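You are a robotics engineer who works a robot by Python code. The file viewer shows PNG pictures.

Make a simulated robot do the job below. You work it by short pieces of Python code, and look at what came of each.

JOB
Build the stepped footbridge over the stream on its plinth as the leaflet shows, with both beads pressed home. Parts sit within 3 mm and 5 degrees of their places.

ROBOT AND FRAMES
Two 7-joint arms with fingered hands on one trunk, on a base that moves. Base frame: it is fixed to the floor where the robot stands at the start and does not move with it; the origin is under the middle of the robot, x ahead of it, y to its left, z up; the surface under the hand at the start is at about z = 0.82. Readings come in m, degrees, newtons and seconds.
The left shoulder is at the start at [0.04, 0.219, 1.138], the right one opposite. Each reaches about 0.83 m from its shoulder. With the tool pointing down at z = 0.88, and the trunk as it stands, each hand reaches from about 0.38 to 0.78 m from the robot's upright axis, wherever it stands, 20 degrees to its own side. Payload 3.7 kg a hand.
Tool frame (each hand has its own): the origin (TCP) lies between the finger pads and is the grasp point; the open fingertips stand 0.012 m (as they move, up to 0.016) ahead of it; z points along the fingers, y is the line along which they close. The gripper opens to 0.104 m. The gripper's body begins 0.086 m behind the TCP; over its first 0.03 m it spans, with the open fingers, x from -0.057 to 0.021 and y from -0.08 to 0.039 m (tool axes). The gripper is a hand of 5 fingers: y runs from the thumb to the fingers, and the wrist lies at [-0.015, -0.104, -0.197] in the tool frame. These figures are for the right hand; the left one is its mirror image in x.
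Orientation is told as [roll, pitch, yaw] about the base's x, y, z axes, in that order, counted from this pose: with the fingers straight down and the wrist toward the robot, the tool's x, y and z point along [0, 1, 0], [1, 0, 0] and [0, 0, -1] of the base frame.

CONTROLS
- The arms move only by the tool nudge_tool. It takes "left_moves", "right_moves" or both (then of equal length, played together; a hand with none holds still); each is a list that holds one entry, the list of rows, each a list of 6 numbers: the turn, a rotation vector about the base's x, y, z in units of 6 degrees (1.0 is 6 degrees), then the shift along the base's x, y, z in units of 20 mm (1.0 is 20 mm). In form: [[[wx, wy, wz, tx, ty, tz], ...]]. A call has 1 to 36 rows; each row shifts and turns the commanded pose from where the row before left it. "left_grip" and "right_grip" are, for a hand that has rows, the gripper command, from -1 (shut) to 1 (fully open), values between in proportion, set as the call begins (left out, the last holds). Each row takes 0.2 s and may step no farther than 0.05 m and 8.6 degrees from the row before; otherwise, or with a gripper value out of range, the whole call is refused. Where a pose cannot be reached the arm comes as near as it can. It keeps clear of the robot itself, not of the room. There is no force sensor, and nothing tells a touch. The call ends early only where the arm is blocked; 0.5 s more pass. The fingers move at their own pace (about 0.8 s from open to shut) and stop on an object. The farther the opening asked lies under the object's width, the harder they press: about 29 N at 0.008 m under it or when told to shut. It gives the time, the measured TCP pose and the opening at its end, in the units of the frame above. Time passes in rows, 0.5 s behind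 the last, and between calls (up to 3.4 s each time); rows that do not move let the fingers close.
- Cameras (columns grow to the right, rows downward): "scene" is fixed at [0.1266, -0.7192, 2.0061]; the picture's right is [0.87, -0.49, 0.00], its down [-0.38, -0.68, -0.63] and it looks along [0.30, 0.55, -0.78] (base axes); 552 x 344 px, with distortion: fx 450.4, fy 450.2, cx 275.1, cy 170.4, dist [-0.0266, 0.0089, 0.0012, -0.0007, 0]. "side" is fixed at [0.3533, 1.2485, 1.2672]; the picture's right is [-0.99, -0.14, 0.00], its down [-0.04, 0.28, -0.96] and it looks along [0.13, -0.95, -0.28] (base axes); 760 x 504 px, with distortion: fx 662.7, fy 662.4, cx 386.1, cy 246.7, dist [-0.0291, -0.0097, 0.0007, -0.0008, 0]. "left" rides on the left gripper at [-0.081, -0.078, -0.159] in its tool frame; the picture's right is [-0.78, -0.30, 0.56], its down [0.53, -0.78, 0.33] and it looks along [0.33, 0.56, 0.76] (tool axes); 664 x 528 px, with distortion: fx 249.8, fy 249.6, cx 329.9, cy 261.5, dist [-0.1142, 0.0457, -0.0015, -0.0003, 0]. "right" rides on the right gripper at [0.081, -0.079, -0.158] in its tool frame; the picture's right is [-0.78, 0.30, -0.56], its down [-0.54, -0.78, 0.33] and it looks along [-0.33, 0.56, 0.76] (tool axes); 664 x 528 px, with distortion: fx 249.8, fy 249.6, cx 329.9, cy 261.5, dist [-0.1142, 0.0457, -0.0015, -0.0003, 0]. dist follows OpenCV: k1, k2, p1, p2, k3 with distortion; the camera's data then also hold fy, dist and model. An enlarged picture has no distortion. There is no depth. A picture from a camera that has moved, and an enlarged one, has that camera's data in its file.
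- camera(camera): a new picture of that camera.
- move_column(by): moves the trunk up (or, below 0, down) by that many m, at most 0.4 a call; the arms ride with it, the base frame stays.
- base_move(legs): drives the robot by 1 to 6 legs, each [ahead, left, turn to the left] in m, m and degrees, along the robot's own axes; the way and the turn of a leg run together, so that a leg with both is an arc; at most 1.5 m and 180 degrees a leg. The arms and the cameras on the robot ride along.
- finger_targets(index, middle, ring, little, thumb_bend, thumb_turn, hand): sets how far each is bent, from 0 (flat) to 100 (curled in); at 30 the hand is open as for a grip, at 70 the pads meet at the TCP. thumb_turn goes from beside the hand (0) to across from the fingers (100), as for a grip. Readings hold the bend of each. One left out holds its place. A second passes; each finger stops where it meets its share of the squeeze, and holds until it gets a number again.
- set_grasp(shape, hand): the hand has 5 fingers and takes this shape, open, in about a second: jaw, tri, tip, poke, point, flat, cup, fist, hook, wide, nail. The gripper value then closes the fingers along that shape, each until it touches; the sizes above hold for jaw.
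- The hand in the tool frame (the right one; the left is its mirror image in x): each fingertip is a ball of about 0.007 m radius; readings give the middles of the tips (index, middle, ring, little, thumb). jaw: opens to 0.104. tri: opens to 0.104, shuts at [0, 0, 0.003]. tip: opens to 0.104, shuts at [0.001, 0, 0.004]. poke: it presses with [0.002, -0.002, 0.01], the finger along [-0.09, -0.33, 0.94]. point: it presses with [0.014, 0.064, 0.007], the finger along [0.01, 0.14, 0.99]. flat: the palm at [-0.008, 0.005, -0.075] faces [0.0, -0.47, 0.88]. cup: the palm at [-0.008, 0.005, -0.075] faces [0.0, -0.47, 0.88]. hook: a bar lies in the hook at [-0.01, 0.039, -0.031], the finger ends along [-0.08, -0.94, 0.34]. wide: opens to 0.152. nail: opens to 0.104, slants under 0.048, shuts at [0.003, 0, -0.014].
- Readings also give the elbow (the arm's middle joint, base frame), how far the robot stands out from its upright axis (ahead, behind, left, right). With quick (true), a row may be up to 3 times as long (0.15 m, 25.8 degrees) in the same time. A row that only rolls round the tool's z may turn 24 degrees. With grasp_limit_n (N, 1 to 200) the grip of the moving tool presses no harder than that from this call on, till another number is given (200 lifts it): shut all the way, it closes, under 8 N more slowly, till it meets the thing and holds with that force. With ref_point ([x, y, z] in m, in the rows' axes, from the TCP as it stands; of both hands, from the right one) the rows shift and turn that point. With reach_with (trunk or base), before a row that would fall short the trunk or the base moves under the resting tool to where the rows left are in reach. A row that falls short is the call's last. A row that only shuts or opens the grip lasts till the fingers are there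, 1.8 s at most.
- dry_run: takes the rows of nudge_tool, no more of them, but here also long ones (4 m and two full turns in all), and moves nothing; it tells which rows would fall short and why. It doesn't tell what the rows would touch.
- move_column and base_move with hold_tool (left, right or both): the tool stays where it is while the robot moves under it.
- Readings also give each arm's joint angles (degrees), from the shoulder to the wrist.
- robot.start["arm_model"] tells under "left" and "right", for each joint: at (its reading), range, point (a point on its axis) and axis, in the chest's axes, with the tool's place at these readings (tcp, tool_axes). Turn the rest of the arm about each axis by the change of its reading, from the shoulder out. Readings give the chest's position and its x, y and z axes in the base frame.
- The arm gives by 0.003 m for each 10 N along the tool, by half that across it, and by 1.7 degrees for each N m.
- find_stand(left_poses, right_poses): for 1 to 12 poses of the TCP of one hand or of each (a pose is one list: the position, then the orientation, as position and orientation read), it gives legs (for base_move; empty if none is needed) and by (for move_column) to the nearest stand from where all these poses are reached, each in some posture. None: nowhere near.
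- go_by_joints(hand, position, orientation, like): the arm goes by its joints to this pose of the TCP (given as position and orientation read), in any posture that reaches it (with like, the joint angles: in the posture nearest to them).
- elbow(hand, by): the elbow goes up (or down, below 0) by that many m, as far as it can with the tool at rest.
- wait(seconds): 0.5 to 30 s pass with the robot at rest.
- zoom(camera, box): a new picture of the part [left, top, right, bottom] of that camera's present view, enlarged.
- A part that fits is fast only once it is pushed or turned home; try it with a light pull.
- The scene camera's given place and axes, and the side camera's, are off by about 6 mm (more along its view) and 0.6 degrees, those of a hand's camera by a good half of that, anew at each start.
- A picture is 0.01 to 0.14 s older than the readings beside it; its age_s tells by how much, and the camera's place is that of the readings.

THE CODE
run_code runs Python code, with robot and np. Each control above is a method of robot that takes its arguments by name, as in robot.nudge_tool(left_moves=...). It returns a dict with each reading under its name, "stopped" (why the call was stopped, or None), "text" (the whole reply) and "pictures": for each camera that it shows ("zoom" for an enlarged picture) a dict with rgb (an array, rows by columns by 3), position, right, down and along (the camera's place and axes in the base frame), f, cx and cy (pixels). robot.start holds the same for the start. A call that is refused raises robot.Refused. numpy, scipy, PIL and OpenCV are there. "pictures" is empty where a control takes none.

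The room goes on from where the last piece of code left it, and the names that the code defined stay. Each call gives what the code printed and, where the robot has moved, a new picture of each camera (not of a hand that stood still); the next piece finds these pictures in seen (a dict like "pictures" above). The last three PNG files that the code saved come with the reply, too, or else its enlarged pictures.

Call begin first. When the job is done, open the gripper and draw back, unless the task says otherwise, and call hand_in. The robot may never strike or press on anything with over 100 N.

Request:
begin()

```text
The code runs in /workdir/runs/start0.
time: 0.0
left_position: [0.5023, 0.3463, 1.0945]
left_orientation: [0.1, 0.1, 0.0]
left_gripper_width: 0.1035
left_shape: jaw
left_bend: [30.0, 30.0, 30.0, 30.0, 30.0, 97.0]
left_fingertips: [[-0.0057, 0.0586, 0.0027], [0.0109, 0.0593, 0.0036], [0.0287, 0.0598, -0.0003], [0.0429, 0.0574, -0.0189], [0.0, -0.0593, 0.0019]]
left_joint angles: [70.8, 57.1, -31.7, 102.6, 64.7, -101.6, 28.1]
left_elbow: [0.2166, 0.4796, 1.0945]
right_position: [0.5023, -0.1309, 1.0507]
right_orientation: [0.0, 0.1, 0.0]
right_gripper_width: 0.1038
right_shape: jaw
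right_bend: [30.0, 30.0, 30.0, 30.0, 30.0, 97.0]
right_fingertips: [[0.006, 0.0576, 0.0029], [-0.0109, 0.0592, 0.0041], [-0.0285, 0.0592, -0.0001], [-0.043, 0.0572, -0.0193], [-0.0004, -0.0588, 0.0026]]
right_joint angles: [85.4, 37.1, -62.2, 110.8, -120.5, 100.5, -117.3]
right_elbow: [0.3053, -0.3947, 1.1251]
trunk travel left (down, up): [-0.375, 0.096]
robot x, y, heading: [-0.0038, 0.0015, 0.3]
stands out: [0.579, 0.359, 0.558, 0.469]
chest position: [0.0023, 0.0021, 1.1375]
chest axes: [[1.0, 0.0, -0.0022], [0.0, 1.0, -0.0008], [0.0022, 0.0008, 1.0]]
at 0 s; pictures: scene, right, left, side
```

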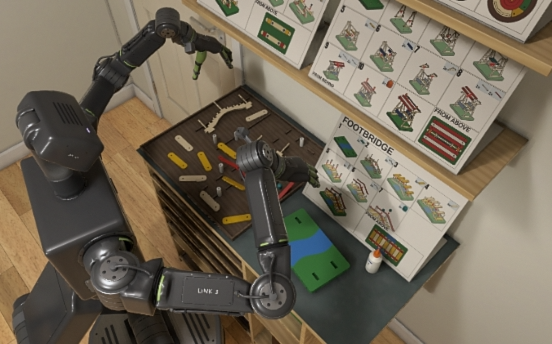

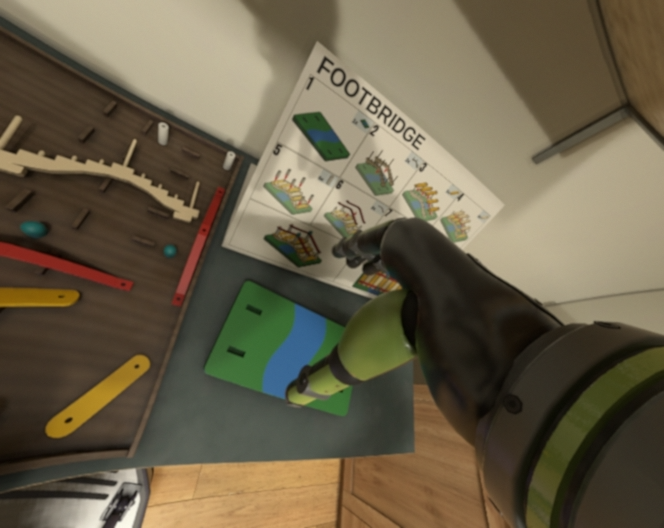

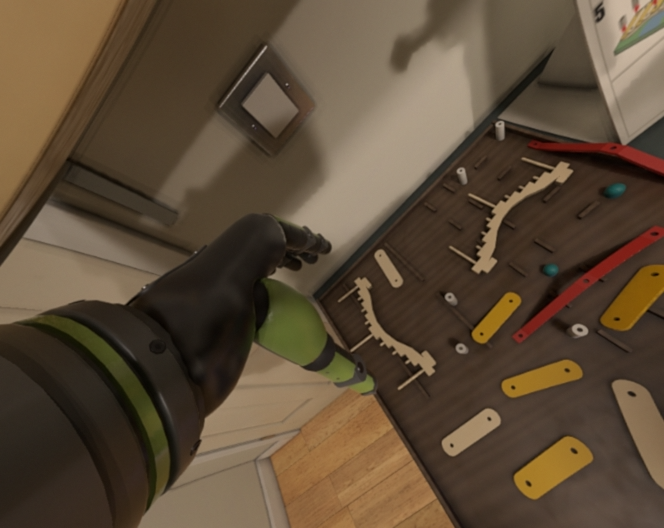

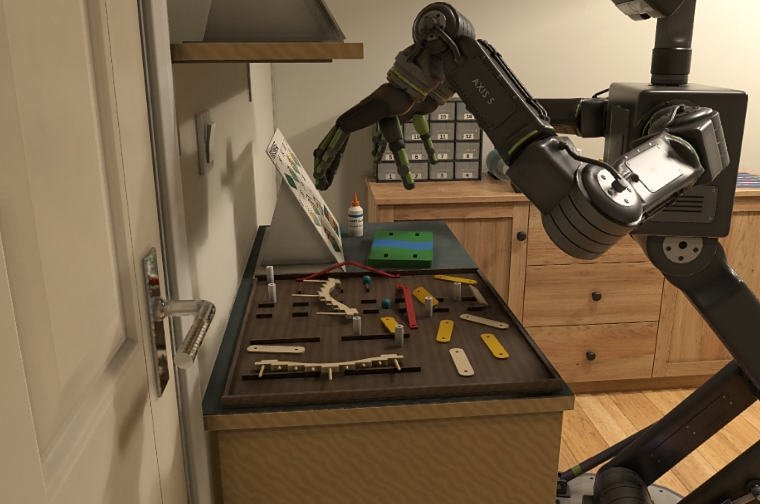

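```python
import json
print(robot.start.keys())
print(robot.start['arm_model'])
r=robot.zoom(camera='scene',box=[305,105,475,285])
print(r['text'])
r2=robot.zoom(camera='scene',box=[135,80,330,245])
r3=robot.zoom(camera='right',box=[215,35,510,305])
for k,v in r['pictures'].items(): print(k,{a:(b if a!='rgb' else b.shape) for a,b in v.items()})
```

```text
dict_keys(['stopped', 'text', 'time', 'left_position', 'left_orientation', 'left_gripper_width', 'left_shape', 'left_bend', 'left_fingertips', 'left_joint angles', 'left_elbow', 'right_position', 'right_orientation', 'right_gripper_width', 'right_shape', 'right_bend', 'right_fingertips', 'right_joint angles', 'right_elbow', 'trunk travel left (down, up)', 'robot x, y, heading', 'stands out', 'chest position', 'chest axes', 'pictures', 'arm_model'])
{'left': {'at': [70.79, 57.09, -31.74, 102.56, 64.7, -101.57, 28.1], 'range': [[-66.0, 170.0], [-23.0, 147.0], [-147.0, 147.0], [2.0, 144.0], [-164.0, 164.0], [-115.0, 115.0], [-172.0, 172.0]], 'point': [[0.0375, 0.1497, 0.0008], [0.0375, 0.2182, 0.0009], [0.0864, 0.2981, -0.016], [0.2143, 0.4788, -0.0421], [0.2805, 0.4506, 0.0212], [0.3935, 0.3586, 0.1569], [0.4267, 0.3587, 0.1131]], 'axis': [[0.0, -1.0, -0.0008], [0.327, -0.0008, 0.945], [-0.5135, -0.8397, 0.177], [0.5026, -0.4614, -0.7311], [-0.5672, 0.4621, -0.6817], [-0.375, -0.8819, -0.2858], [-0.6046, -0.0011, 0.7965]], 'slides': [False, False, False, False, False, False, False], 'tcp': [0.4986, 0.3439, -0.04], 'tool_axes': [[-0.0002, 1.0, 0.0012], [1.0, 0.0002, 0.0035], [0.0035, 0.0012, -1.0]]}, 'right': {'at': [85.35, 37.1, -62.18, 110.78, -120.47, 100.48, -117.34], 'range': [[-66.0, 170.0], [-23.0, 147.0], [-147.0, 147.0], [2.0, 144.0], [-164.0, 164.0], [-115.0, 115.0], [-172.0, 172.0]], 'point': [[0.0375, -0.1516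, 0.0005], [0.0375, -0.2201, 0.0005], [0.1132, -0.2775, -0.0055], [0.3011, -0.3973, -0.0112], [0.3434, -0.3218, 0.0299], [0.3931, -0.1479, 0.1132], [0.4264, -0.1479, 0.0694]], 'axis': [[0.0, -1.0, -0.0008], [-0.0789, 0.0008, -0.9969], [0.7951, -0.6032, -0.0634], [-0.2109, -0.3729, 0.9036], [0.2496, 0.8732, 0.4186], [-0.7077, 0.4596, -0.5366], [0.6045, 0.0007, -0.7966]], 'slides': [False, False, False, False, False, False, False], 'tcp': [0.4982, -0.1328, -0.0836], 'tool_axes': [[-0.0001, 1.0, 0.0008], [1.0, 0.0001, 0.0034], [0.0034, 0.0008, -1.0]]}}
1.91 times; it has an f, cx and cy of its own
zoom {'position': array([ 0.1266, -0.7192,  2.0061]), 'right': array([ 0.8742, -0.4855,  0.    ]), 'down': array([-0.3785, -0.6814, -0.6265]), 'along': array([ 0.3042,  0.5477, -0.7794]), 'f': 861.4, 'cx': 54.8, 'cy': 126.1, 'age_s': 0.101, 'rgb': (347, 552, 3)}
at 0 s; pictures: 002_zoom.png, 003_zoom.png, 004_zoom.png
```

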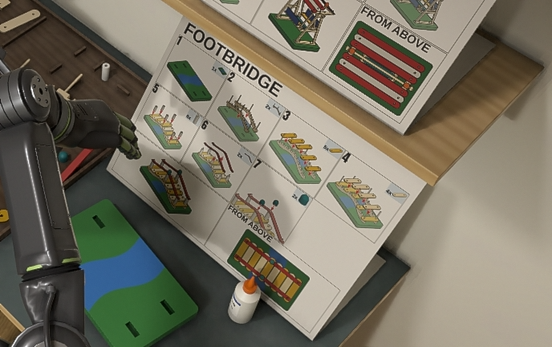

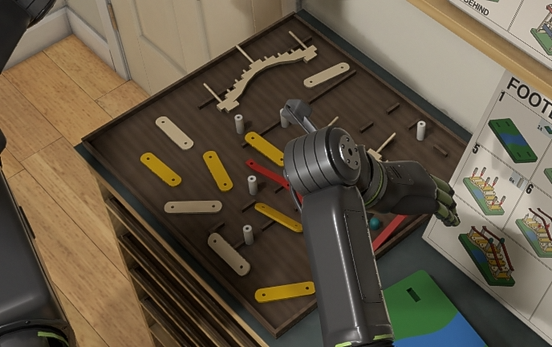

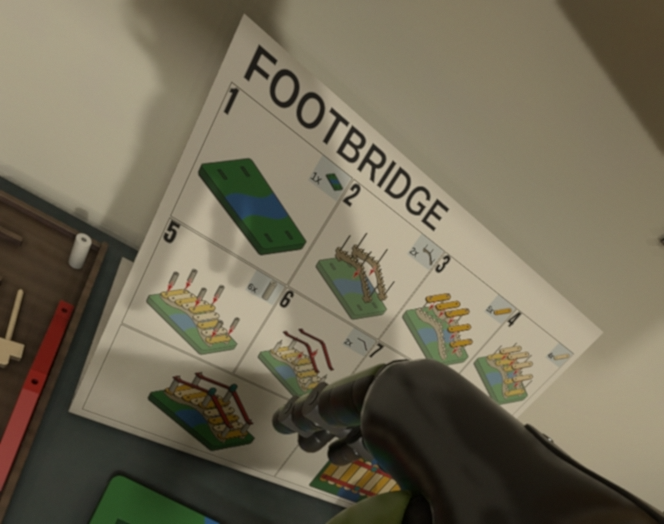

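```python
from PIL import Image
import cv2
def Z(cam,box,name=None):
    r=robot.zoom(camera=cam,box=[float(b) for b in box]); p=r['pictures']['zoom']
    if name: Image.fromarray(p['rgb']).save(name)
    return p
a=Z('scene',[318,125,410,183]); b=Z('scene',[370,155,462,213]); c=Z('scene',[310,170,402,228])
print(a['rgb'].shape,a['f'])
```

```text
(347, 552, 3) 2678.7
at 0 s; pictures: 005_zoom.png, 006_zoom.png, 007_zoom.png
```

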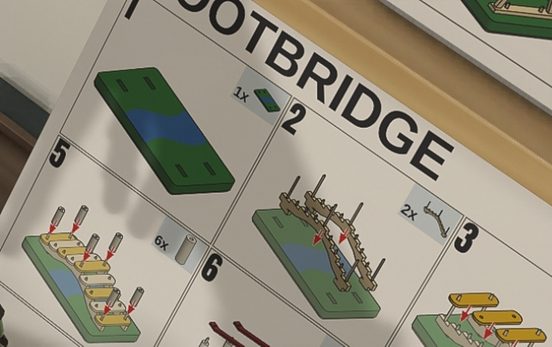

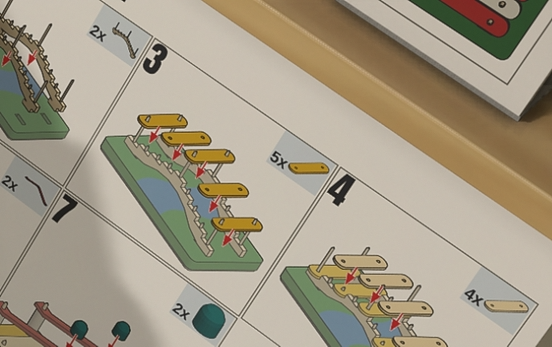

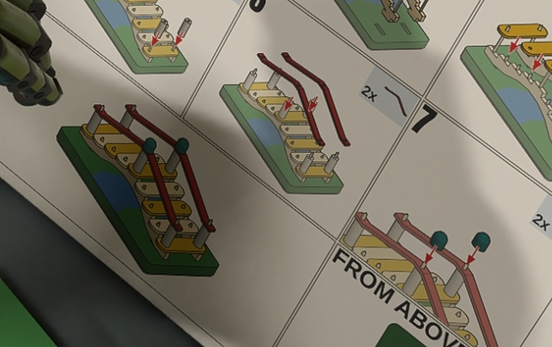

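```python
a=Z('scene',[345,205,437,275]); b=Z('scene',[390,175,482,233]); c=Z('scene',[270,200,370,300])
```

```text
at 0 s; pictures: 008_zoom.png, 009_zoom.png, 010_zoom.png
```

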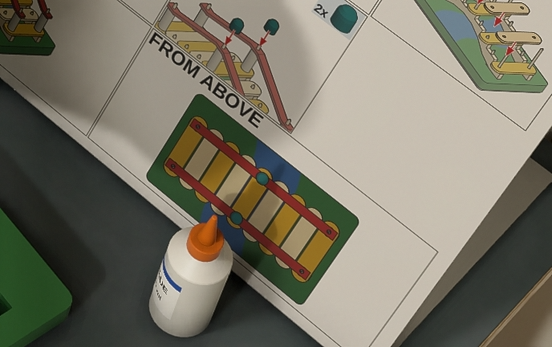

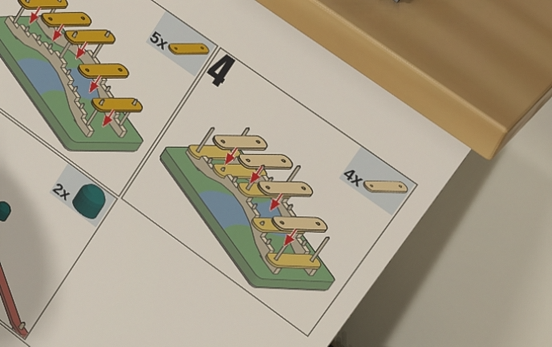

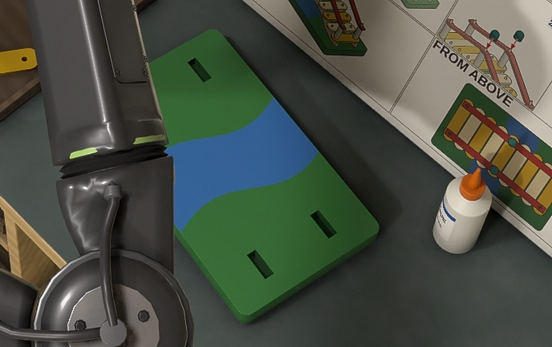

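```python
a=Z('side',[235,310,435,400]); b=Z('side',[255,250,435,350]); c=Z('side',[370,260,540,385])
```

```text
at 0 s; pictures: 011_zoom.png, 012_zoom.png, 013_zoom.png
```

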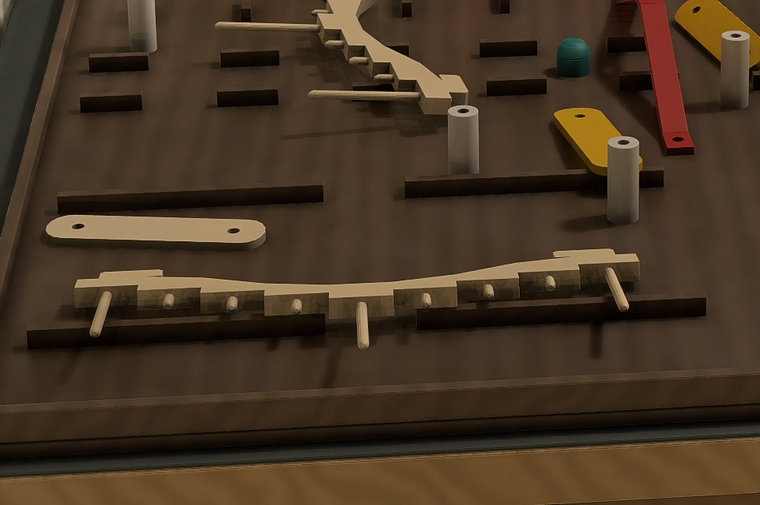

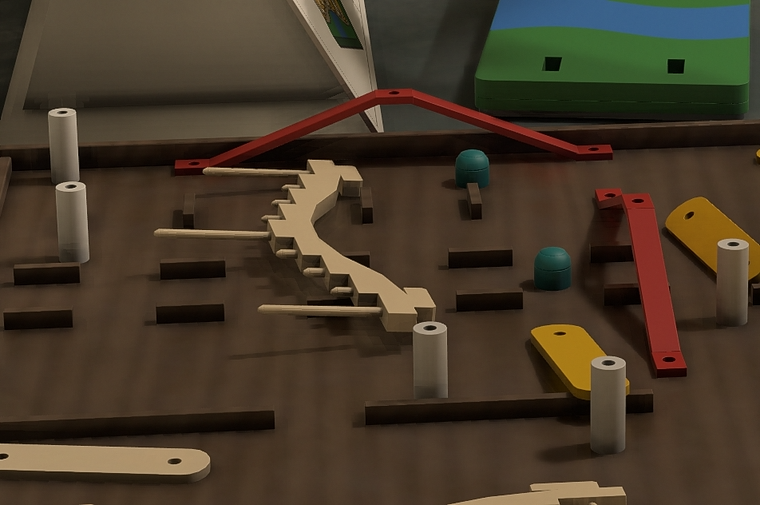

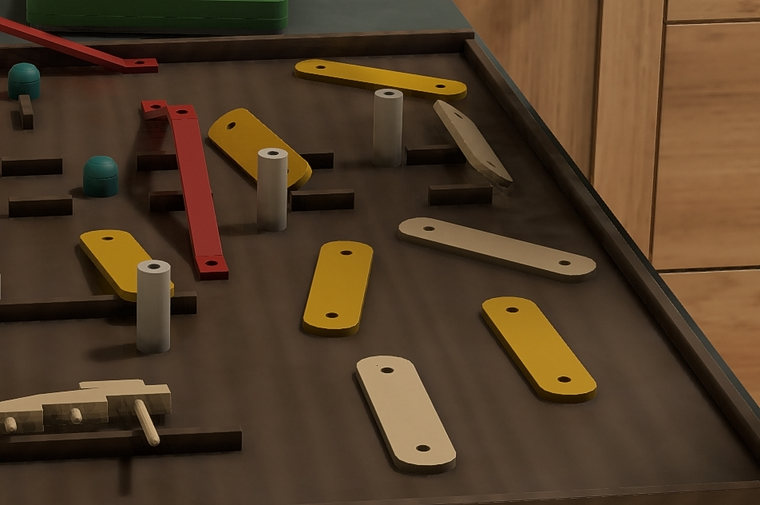

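```python
a=Z('left',[430,105,664,300]); b=Z('left',[320,230,540,410]); c=Z('left',[430,220,664,510])
```

```text
at 0 s; pictures: 014_zoom.png, 015_zoom.png, 016_zoom.png
```

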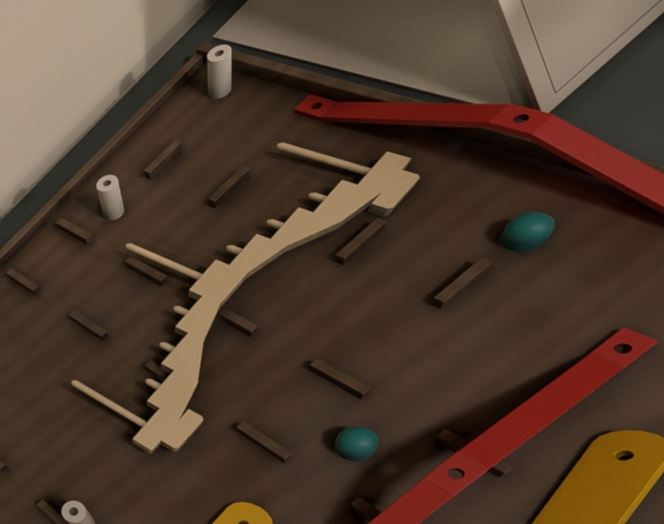

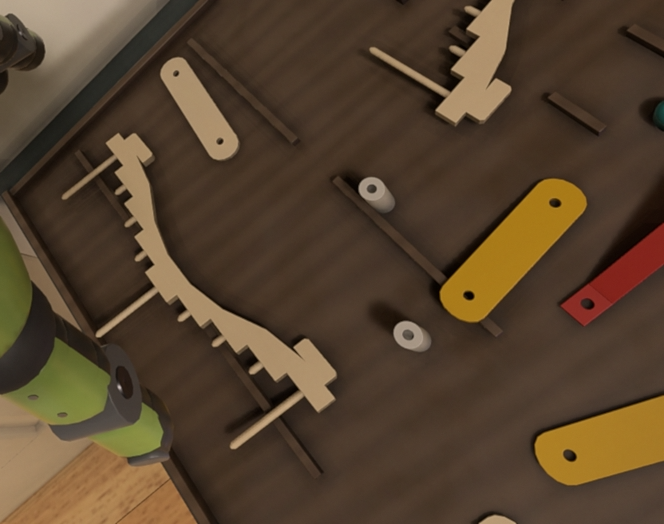

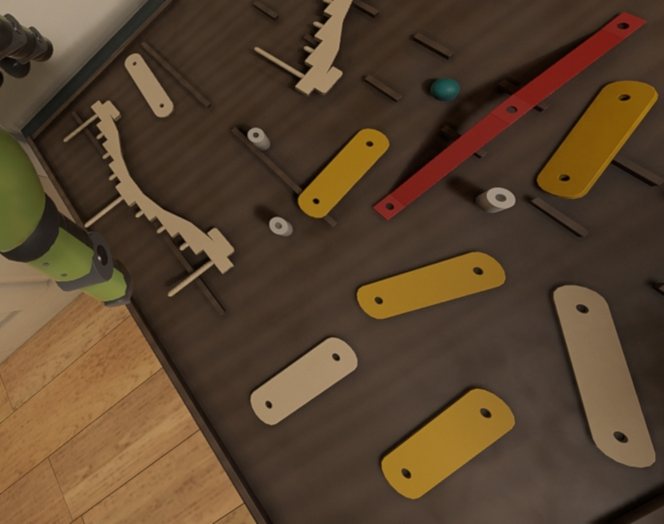

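```python
import time
from scipy.spatial.transform import Rotation as Rot
from scipy.optimize import least_squares
np.set_printoptions(precision=4,suppress=True,linewidth=160)
S0=robot.start['pictures']
for k,v in S0.items(): print(k,{a:(b if a!='rgb' else b.shape) for a,b in v.items()})
def camR(p):
    M=np.array([p['right'],p['down'],p['along']],float)
    u,s,vt=np.linalg.svd(M); return u@vt
def camK(p): return np.array([[p['f'],0,p['cx']],[0,p.get('fy',p['f']),p['cy']],[0,0,1.]])
def camD(p): return np.array(p.get('dist',[0,0,0,0,0]),float)
def ray(p,uv):
    n=cv2.undistortPointsIter(np.array([[uv]],float),camK(p),camD(p),None,None,(3,100,1e-9))[0,0]
    d=camR(p).T@np.array([n[0],n[1],1.]); return np.array(p['position'],float),d/np.linalg.norm(d)
def proj(p,P):
    P=np.atleast_2d(np.array(P,float)); Q=(P-p['position'])@camR(p).T
    uv=cv2.projectPoints(Q,np.zeros(3),np.zeros(3),camK(p),camD(p))[0][:,0]
    return uv if len(uv)>1 else uv[0]
def onz(p,uv,z):
    o,d=ray(p,uv); return o+d*(z-o[2])/d[2]
def tri(*obs):
    A=np.zeros((3,3));b=np.zeros(3);R=[]
    for p,uv in obs:
        o,d=ray(p,uv);M=np.eye(3)-np.outer(d,d);A+=M;b+=M@o;R.append((M,o))
    X=np.linalg.solve(A,b); return X,np.array([np.linalg.norm(M@(X-o)) for M,o in R])
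sc,sd,Lc,Rc=S0['scene'],S0['side'],S0['left'],S0['right']
print('tray near-left corner',tri((sc,(135,148)),(sd,(562,380))))
print('tray far-left corner',tri((sc,(243,85)),(sd,(223,396)),(Lc,(314,296))))
print('glue top',tri((sc,(380,247)),(sd,(355,194))))
print('leaflet top-left',tri((sc,(343,114)),(sd,(266,152)),(Rc,(318,41))))
print('leaflet top-right',tri((sc,(468,201)),(sd,(276,128)),(Rc,(503,204))))
print('shelf front right',tri((sc,(473,194)),(sd,(335,60))))
for uv in [(363,43),(363,57)]:
    o,d=ray(sd,uv); print([ (o+d*(y-o[1])/d[1]) for y in (0.6,0.4,0.2)])
```

```text
scene {'position': array([ 0.1266, -0.7192,  2.0061]), 'right': array([ 0.8742, -0.4855,  0.    ]), 'down': array([-0.3785, -0.6814, -0.6265]), 'along': array([ 0.3042,  0.5477, -0.7794]), 'f': 450.4, 'cx': 275.1, 'cy': 170.4, 'fy': 450.2, 'dist': array([-0.0266,  0.0089,  0.0012, -0.0007,  0.    ]), 'model': 'radial', 'age_s': 0.101, 'rgb': (344, 552, 3)}
right {'position': array([ 0.4251, -0.0499,  1.2104]), 'right': array([ 0.2958, -0.7756,  0.5576]), 'down': array([-0.7766, -0.5352, -0.3324]), 'along': array([ 0.5562, -0.3347, -0.7607]), 'f': 249.8, 'cx': 329.9, 'cy': 261.5, 'fy': 249.6, 'dist': array([-0.1142,  0.0457, -0.0015, -0.0003,  0.    ]), 'model': 'radial', 'age_s': 0.083, 'rgb': (528, 664, 3)}
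left {'position': array([0.4261, 0.2667, 1.2536]), 'right': array([-0.2947, -0.7772, -0.5559]), 'down': array([-0.7778,  0.5331, -0.333 ]), 'along': array([ 0.5552,  0.3343, -0.7616]), 'f': 249.8, 'cx': 329.9, 'cy': 261.5, 'fy': 249.6, 'dist': array([-0.1142,  0.0457, -0.0015, -0.0003,  0.    ]), 'model': 'radial', 'age_s': 0.105, 'rgb': (528, 664, 3)}
side {'position': array([0.3533, 1.2485, 1.2672]), 'right': array([-0.9904, -0.1382,  0.    ]), 'down': array([-0.0392,  0.281 , -0.9589]), 'along': array([ 0.1325, -0.9497, -0.2837]), 'f': 662.7, 'cx': 386.1, 'cy': 246.7, 'fy': 662.4, 'dist': array([-0.0291, -0.0097,  0.0007, -0.0008,  0.    ]), 'model': 'radial', 'age_s': 0.078, 'rgb': (504, 760, 3)}
tray near-left corner (array([0.2171, 0.4198, 0.8417]), array([0.0119, 0.0119]))
tray far-left corner (array([0.6727, 0.5185, 0.8441]), array([0.0104, 0.0068, 0.0082]))
glue top (array([ 0.6579, -0.3344,  0.9302]), array([0.0067, 0.0067]))
leaflet top-left (array([0.7616, 0.0105, 1.0835]), array([0.0059, 0.0041, 0.0053]))
leaflet top-right (array([ 0.8615, -0.3944,  1.0837]), array([0.003 , 0.0052, 0.006 ]))
shelf front right (array([ 0.7302, -0.4493,  1.2548]), array([0.013, 0.013]))
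[array([0.4659, 0.6   , 1.2749]), array([0.5007, 0.4   , 1.2772]), array([0.5354, 0.2   , 1.2796])]
[array([0.4661, 0.6   , 1.262 ]), array([0.5008, 0.4   , 1.2604]), array([0.5356, 0.2   , 1.2588])]
at 0 s; pictures: none, as the robot has not moved
```

```python
R0=np.array([[0,1,0],[1,0,0],[0,0,-1.]]).T
def ori2R(o): return Rot.from_euler('xyz',o,degrees=True).as_matrix()@R0
def R2ori(R): return Rot.from_matrix(R@R0.T).as_euler('xyz',degrees=True)
ST=dict(robot.start)
def upd(r):
    for k,v in r.items():
        if k not in('pictures',): ST[k]=v
    return r
def pose(h): return np.array(ST[h+'_position'],float),ori2R(ST[h+'_orientation'])
CMD={h:pose(h) for h in('left','right')}
def mkrows(p0,Ra,p1,Rb,step=0.03,astep=6.,n=None):
    w=Rot.from_matrix(Rb@Ra.T).as_rotvec(degrees=True); d=np.array(p1,float)-p0
    if n is None: n=max(1,int(np.ceil(max(np.linalg.norm(d)/step,np.linalg.norm(w)/astep)-1e-9)))
    return [[float(x) for x in np.r_[w/6/n,d/0.02/n]] for _ in range(n)]
def show(h):
    print(h,'pos',np.array(ST[h+'_position']),'ori',ST[h+'_orientation'],'w',ST[h+'_gripper_width'],'elbow',ST[h+'_elbow'],'J',ST[h+'_joint angles'])
def dry(h,*poses,full=False):
    p,R=CMD[h]; rows=[]
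    for q,Q in poses:
        Q=ori2R(Q) if np.ndim(Q)==1 else Q
        rows+=mkrows(p,R,q,Q,step=0.08,astep=15); p,R=np.array(q,float),Q
    r=robot.dry_run(**{h+'_moves':[rows]}); print(r['text']); return r
r=dry('right',([0.42,-0.36,1.05],[0,0,0]))
print(r.keys())
rows=mkrows(*CMD['right'],[0.42,-0.36,1.05],ori2R([0,0,0]))
r=upd(robot.nudge_tool(right_moves=[rows])); print(r['text']); print(r['pictures'].keys())
CMD['right']=(np.array([0.42,-0.36,1.05]),ori2R([0,0,0]))
```

```text
every row is in reach
right fingertips at the last pose, as now bent (base frame): [[0.477, -0.355, 1.048], [0.478, -0.372, 1.048], [0.478, -0.389, 1.052], [0.476, -0.404, 1.07], [0.36, -0.361, 1.049]]
dict_keys(['stopped', 'text', 'every row is in reach', 'right fingertips at the last pose, as now bent (base frame)', 'pictures'])
time: 2.9
left_position: [0.5033, 0.3437, 1.0943]
left_orientation: [0.1, 0.2, 0.0]
left_gripper_width: 0.1035
left_shape: jaw
left_bend: [30.0, 30.0, 30.0, 30.0, 30.0, 97.0]
left_fingertips: [[-0.0057, 0.0586, 0.0027], [0.0109, 0.0593, 0.0036], [0.0287, 0.0598, -0.0003], [0.0429, 0.0574, -0.0189], [0.0, -0.0593, 0.0019]]
left_joint angles: [70.9, 56.9, -31.8, 102.3, 64.6, -101.6, 28.0]
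left_elbow: [0.2148, 0.4755, 1.094]
right_position: [0.4178, -0.3593, 1.0516]
right_orientation: [0.0, 0.1, 0.0]
right_gripper_width: 0.1038
right_shape: jaw
right_bend: [30.0, 30.0, 30.0, 30.0, 30.0, 97.0]
right_fingertips: [[0.006, 0.0576, 0.0029], [-0.0109, 0.0592, 0.0041], [-0.0285, 0.0592, -0.0001], [-0.043, 0.0572, -0.0193], [-0.0004, -0.0588, 0.0026]]
right_joint angles: [74.7, 83.4, -50.1, 121.5, -100.9, 82.5, -143.2]
right_elbow: [0.0903, -0.5334, 1.1368]
right joints allow a turn about the tool's z of: [320.0, -20.0]
trunk travel left (down, up): [-0.375, 0.096]
robot x, y, heading: [-0.0038, 0.0015, 0.3]
stands out: [0.579, 0.36, 0.557, 0.602]
chest position: [0.0015, -0.0009, 1.1368]
chest axes: [[1.0, 0.0, -0.0011], [0.0, 1.0, 0.0002], [0.0011, -0.0002, 1.0]]
dict_keys([])
at 3 s; pictures: scene, right, side
```

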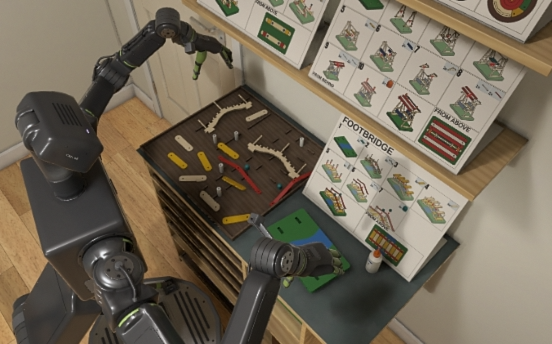

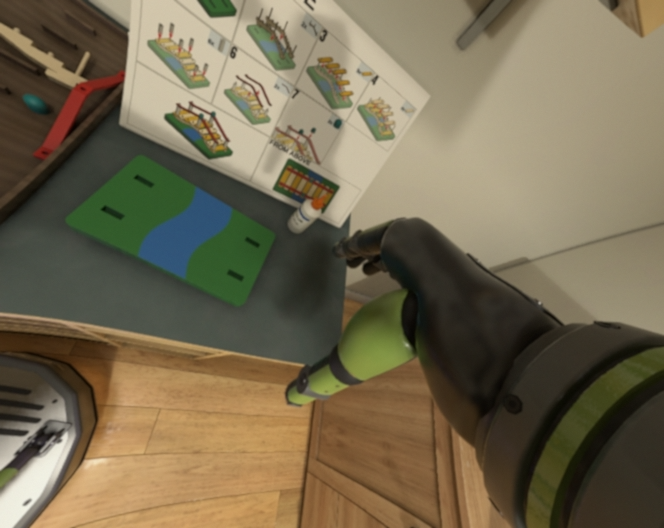

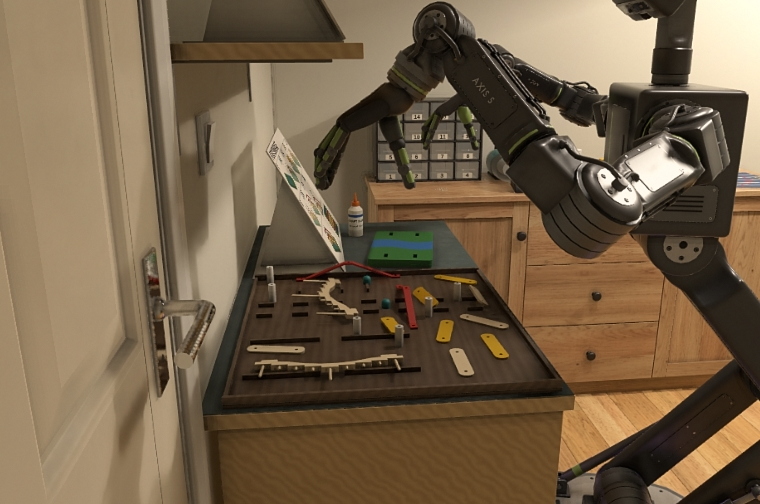

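```python
r=robot.camera(camera='left'); print(r['text']); L1=r['pictures']['left']
print(L1['position'],Lc['position'])
g0=cv2.cvtColor(Lc['rgb'],cv2.COLOR_RGB2GRAY);g1=cv2.cvtColor(L1['rgb'],cv2.COLOR_RGB2GRAY)
pts=np.array([[578,330],[461,348],[450,297],[549,269],[614,189],[528,482],[563,371],[270,105]],np.float32)
q,st,e=cv2.calcOpticalFlowPyrLK(g0,g1,pts,None,winSize=(31,31))
print(q-pts)
for uv in pts[:7]:
    P=onz(Lc,uv,0.835); print(proj(L1,P)-uv)
a=Z('scene',[135,80,330,245]); b=Z('scene',[200,125,320,215]); c=Z('right',[50,130,290,320])
```

```text
taken
[0.4253 0.2655 1.2548] [0.4261 0.2667 1.2536]
[[-1.8979  0.1475]
 [-1.1089  0.1395]
 [-0.9684  0.2571]
 [-1.1411  0.5214]
 [-2.1366  0.4722]
 [-1.8315 -0.5832]
 [-1.4655 -0.063 ]
 [ 2.6794  4.6348]]
[-2.0746 -0.8512]
[-0.9234 -0.5655]
[-0.9289 -0.2911]
[-1.7049 -0.3857]
[-2.7311  0.013 ]
[-1.6473 -2.0511]
[-1.899  -1.1006]
at 3 s; pictures: 021_zoom.png, 022_zoom.png, 023_zoom.png
```

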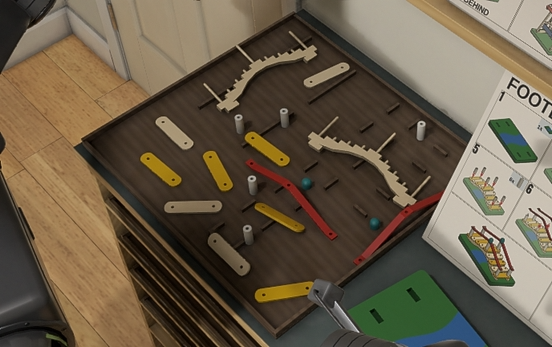

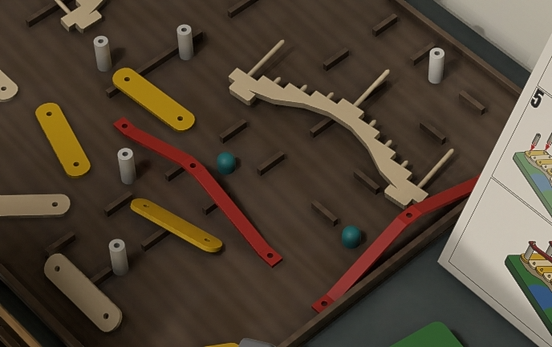

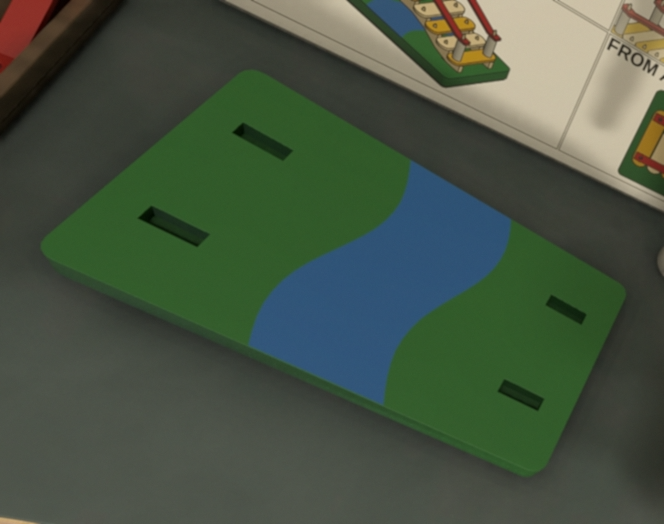

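```python
LOG=[]
def go(h,*poses,grip=None,step=0.03,astep=6.,n=None,hold=0,quiet=False,**kw):
    p,R=CMD[h]; rows=[]
    for q,Q in poses:
        q=p if q is None else np.array(q,float)
        Q=R if Q is None else (ori2R(Q) if np.ndim(Q)==1 else Q)
        rows+=mkrows(p,R,q,Q,step,astep,n); p,R=q,Q
    rows+=[[0.]*6]*hold
    for i in range(0,len(rows),36):
        a={h+'_moves':[rows[i:i+36]]}
        if grip is not None: a[h+'_grip']=float(grip)
        r=upd(robot.nudge_tool(**a,**kw))
        if r['stopped']: break
    if r['stopped']:
        print('STOPPED',r['text']); CMD[h]=pose(h)
    else: CMD[h]=(p,R)
    pm,Rm=pose(h); e=(pm-p)*1000; ew=Rot.from_matrix(Rm@R.T).as_rotvec(degrees=True)
    LOG.append((h,p,R,pm,Rm))
    if not quiet: print(h,'at',pm,ST[h+'_orientation'],'err mm',e.round(1),'deg',ew.round(1),'w',ST[h+'_gripper_width'])
    if np.linalg.norm(e)>8 and not r['stopped']: print(r['text'])
    return r
def mosaic(cam,box,k=3.):
    base=robot.camera(camera=cam)['pictures'][cam]; H,W=base['rgb'].shape[:2]
    tw,th=W/k,H/k; tiles=[]
    nx=int(np.ceil((box[2]-box[0])/(tw*0.85)));ny=int(np.ceil((box[3]-box[1])/(th*0.85)))
    xs=np.linspace(box[0],box[2]-tw,nx) if nx>1 else [(box[0]+box[2]-tw)/2]; ys=np.linspace(box[1],box[3]-th,ny) if ny>1 else [(box[1]+box[3]-th)/2]
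    for y in ys:
        for x in xs: tiles.append(Z(cam,[max(x,0),max(y,0),min(x+tw,W),min(y+th,H)]))
    F=base['f']*k
    ext=np.array([[-t['cx']/t['f'],-t['cy']/t['f'],(W-1-t['cx'])/t['f'],(t['rgb'].shape[0]-1-t['cy'])/t['f']] for t in tiles])*F
    x0,y0,x1,y1=ext[:,0].min(),ext[:,1].min(),ext[:,2].max(),ext[:,3].max()
    out=np.zeros((int(y1-y0),int(x1-x0),3),np.uint8)
    for t in tiles:
        s=F/t['f']; M=np.array([[s,0,-x0-s*t['cx']],[0,s,-y0-s*t['cy']]])
        im=cv2.warpAffine(t['rgb'],M,out.shape[1::-1],flags=cv2.INTER_LINEAR); m=cv2.warpAffine(np.full(t['rgb'].shape[:2],255,np.uint8),M,out.shape[1::-1])==255
        out[m]=im[m]
    t=tiles[0]
    return dict(rgb=out,position=t['position'],right=t['right'],down=t['down'],along=t['along'],f=F,cx=-x0,cy=-y0)
def save(p,name): Image.fromarray(p['rgb'] if isinstance(p,dict) else p).save(name)
dry('left',([0.42,0.33,1.0],[0,25,-20]))
go('left',([0.42,0.33,1.0],[0,25,-20]))
t=time.time(); M1=mosaic('left',[330,0,664,528],3); print(time.time()-t,M1['rgb'].shape); save(M1,'m1.png')
```

```text
every row is in reach
left fingertips at the last pose, as now bent (base frame): [[0.466, 0.305, 0.974], [0.472, 0.321, 0.972], [0.481, 0.336, 0.976], [0.491, 0.349, 0.994], [0.369, 0.347, 1.024]]
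left at [0.4227 0.3271 0.9995] [-0.2, 24.8, -20.0] err mm [ 2.7 -2.9 -0.5] deg [-0.2 -0.1  0.1] w 0.1035
9.068670511245728 (1706, 1081, 3)
at 5 s; pictures: scene, left, side, m1.png
```

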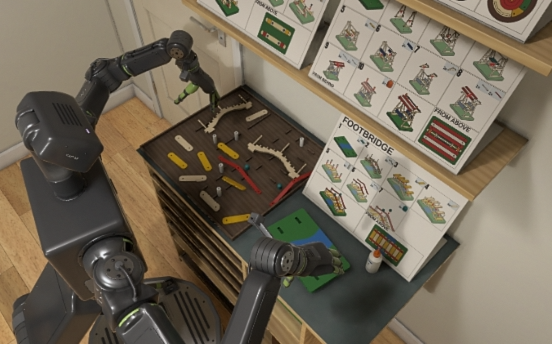

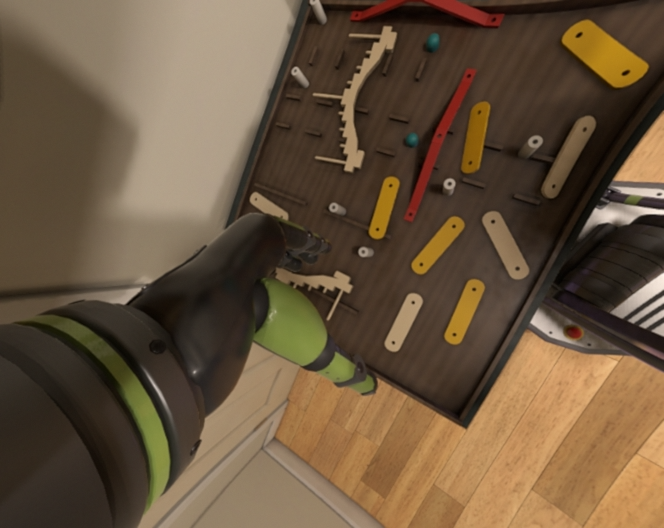

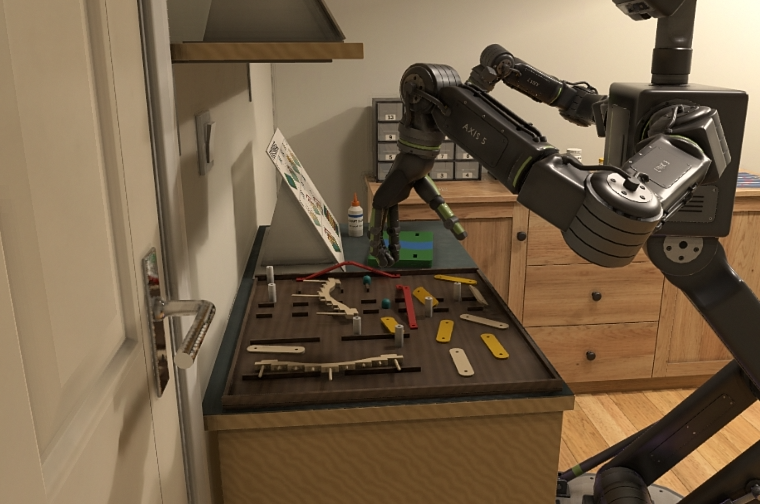

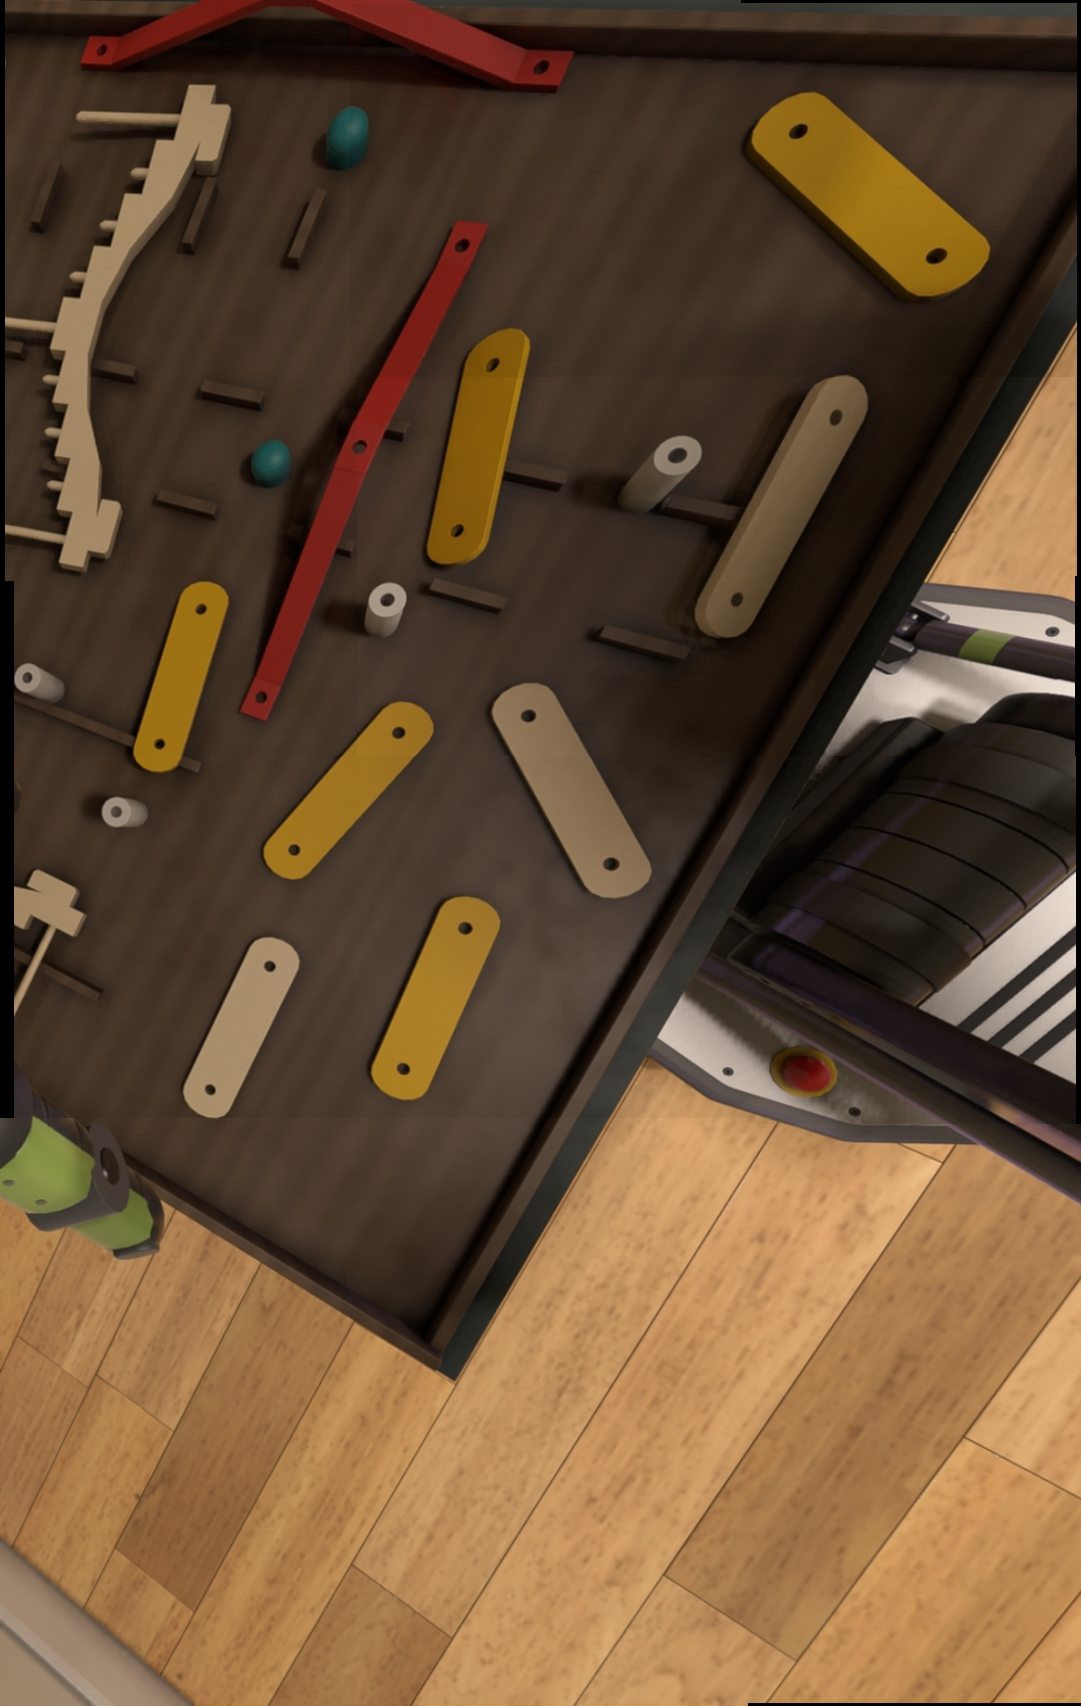

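```python
sz=Z('side',[370,260,540,385]); sz2=Z('side',[255,250,435,350]); sz3=Z('side',[235,310,435,400])
m={'Y1a':((798,131),(320,67)),'Y1b':((936,256),(445,88)),'Y2a':((492,365),(231,125)),'Y3a':((201,609),(107,238)),
'Y4a':((398,733),(346,253)),'Y4b':((294,850),(332,315)),'Y5a':((465,928),(512,310)),'Y5b':((403,1069),(564,380)),
'C1a':((836,417),(458,115)),'C1b':((737,599),(492,167)),'C2a':((528,716),(429,229)),'C2b':((611,864),(564,263)),'C3a':((270,966),(387,370)),'C3b':((210,1090),(423,448)),
'R1a':((462,245),(156,106)),'R1m':((360,447),(181,111)),'R1b':((261,697),(212,263)),'S1':((677,455),(388,93)),'S2':((388,600),(272,153)),'S3':((116,812),(154,266))}
F={}
for k,(a,b) in m.items():
    X,e=tri((M1,a),(sz,b)); F[k]=X; print(k,X,e)
for k,(a,b) in {'R2a':((101,50),(194,164)),'R2b':((541,67),(594,149)),'S4':((27,678),(431,327))}.items():
    X,e=tri((M1,a),(sz2,b)); F[k]=X; print(k,X,e)
for k in ['Y1','Y4','Y5','C1','C2','C3','R1','R2']: print(k,np.linalg.norm(F[k+'a']-F[k+'b']))
```

```text
Y1a [ 0.4181 -0.0277  0.8269] [0.0019 0.0019]
Y1b [ 0.3564 -0.0081  0.8258] [0.0006 0.0006]
Y2a [0.4534 0.0767 0.832 ] [0.0021 0.0021]
Y3a [0.4936 0.2088 0.827 ] [0.0025 0.0025]
Y4a [0.3927 0.2077 0.8263] [0.0022 0.0022]
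Y4b [0.3949 0.2713 0.8264] [0.0023 0.0023]
Y5a [0.3242 0.2563 0.8267] [0.0023 0.0023]
Y5b [0.3051 0.3175 0.8268] [0.0025 0.0025]
C1a [0.3485 0.0488 0.8328] [0.0018 0.0018]
C1b [0.3326 0.1095 0.8308] [0.0018 0.0018]
C2a [0.3589 0.1765 0.8265] [0.0021 0.0021]
C2b [0.3025 0.2059 0.827 ] [0.0022 0.0022]
C3a [0.3713 0.3184 0.8265] [0.0024 0.0024]
C3b [0.3562 0.381  0.8267] [0.0026 0.0026]
R1a [0.4932 0.0406 0.8263] [0.0021 0.0021]
R1m [0.4707 0.1329 0.8581] [0.0025 0.0025]
R1b [0.4474 0.2259 0.826 ] [0.0022 0.0022]
S1 [0.3806 0.0907 0.8569] [0.002 0.002]
S2 [0.4268 0.1735 0.8561] [0.0024 0.0024]
S3 [0.4627 0.3018 0.8559] [0.0023 0.0023]
R2a [0.6957 0.0229 0.8241] [0.0025 0.0025]
R2b [ 0.509  -0.0228  0.8261] [0.002 0.002]
S4 [0.5336 0.2782 0.8557] [0.0023 0.0023]
Y1 0.06470334250325901
Y4 0.06370288191012144
Y5 0.06415255905255252
C1 0.06276806165418353
C2 0.06368241991559953
C3 0.0644236983960282
R1 0.19092050822860532
R2 0.19226389970367466
at 5 s; pictures: 036_zoom.png, 037_zoom.png, 038_zoom.png
```

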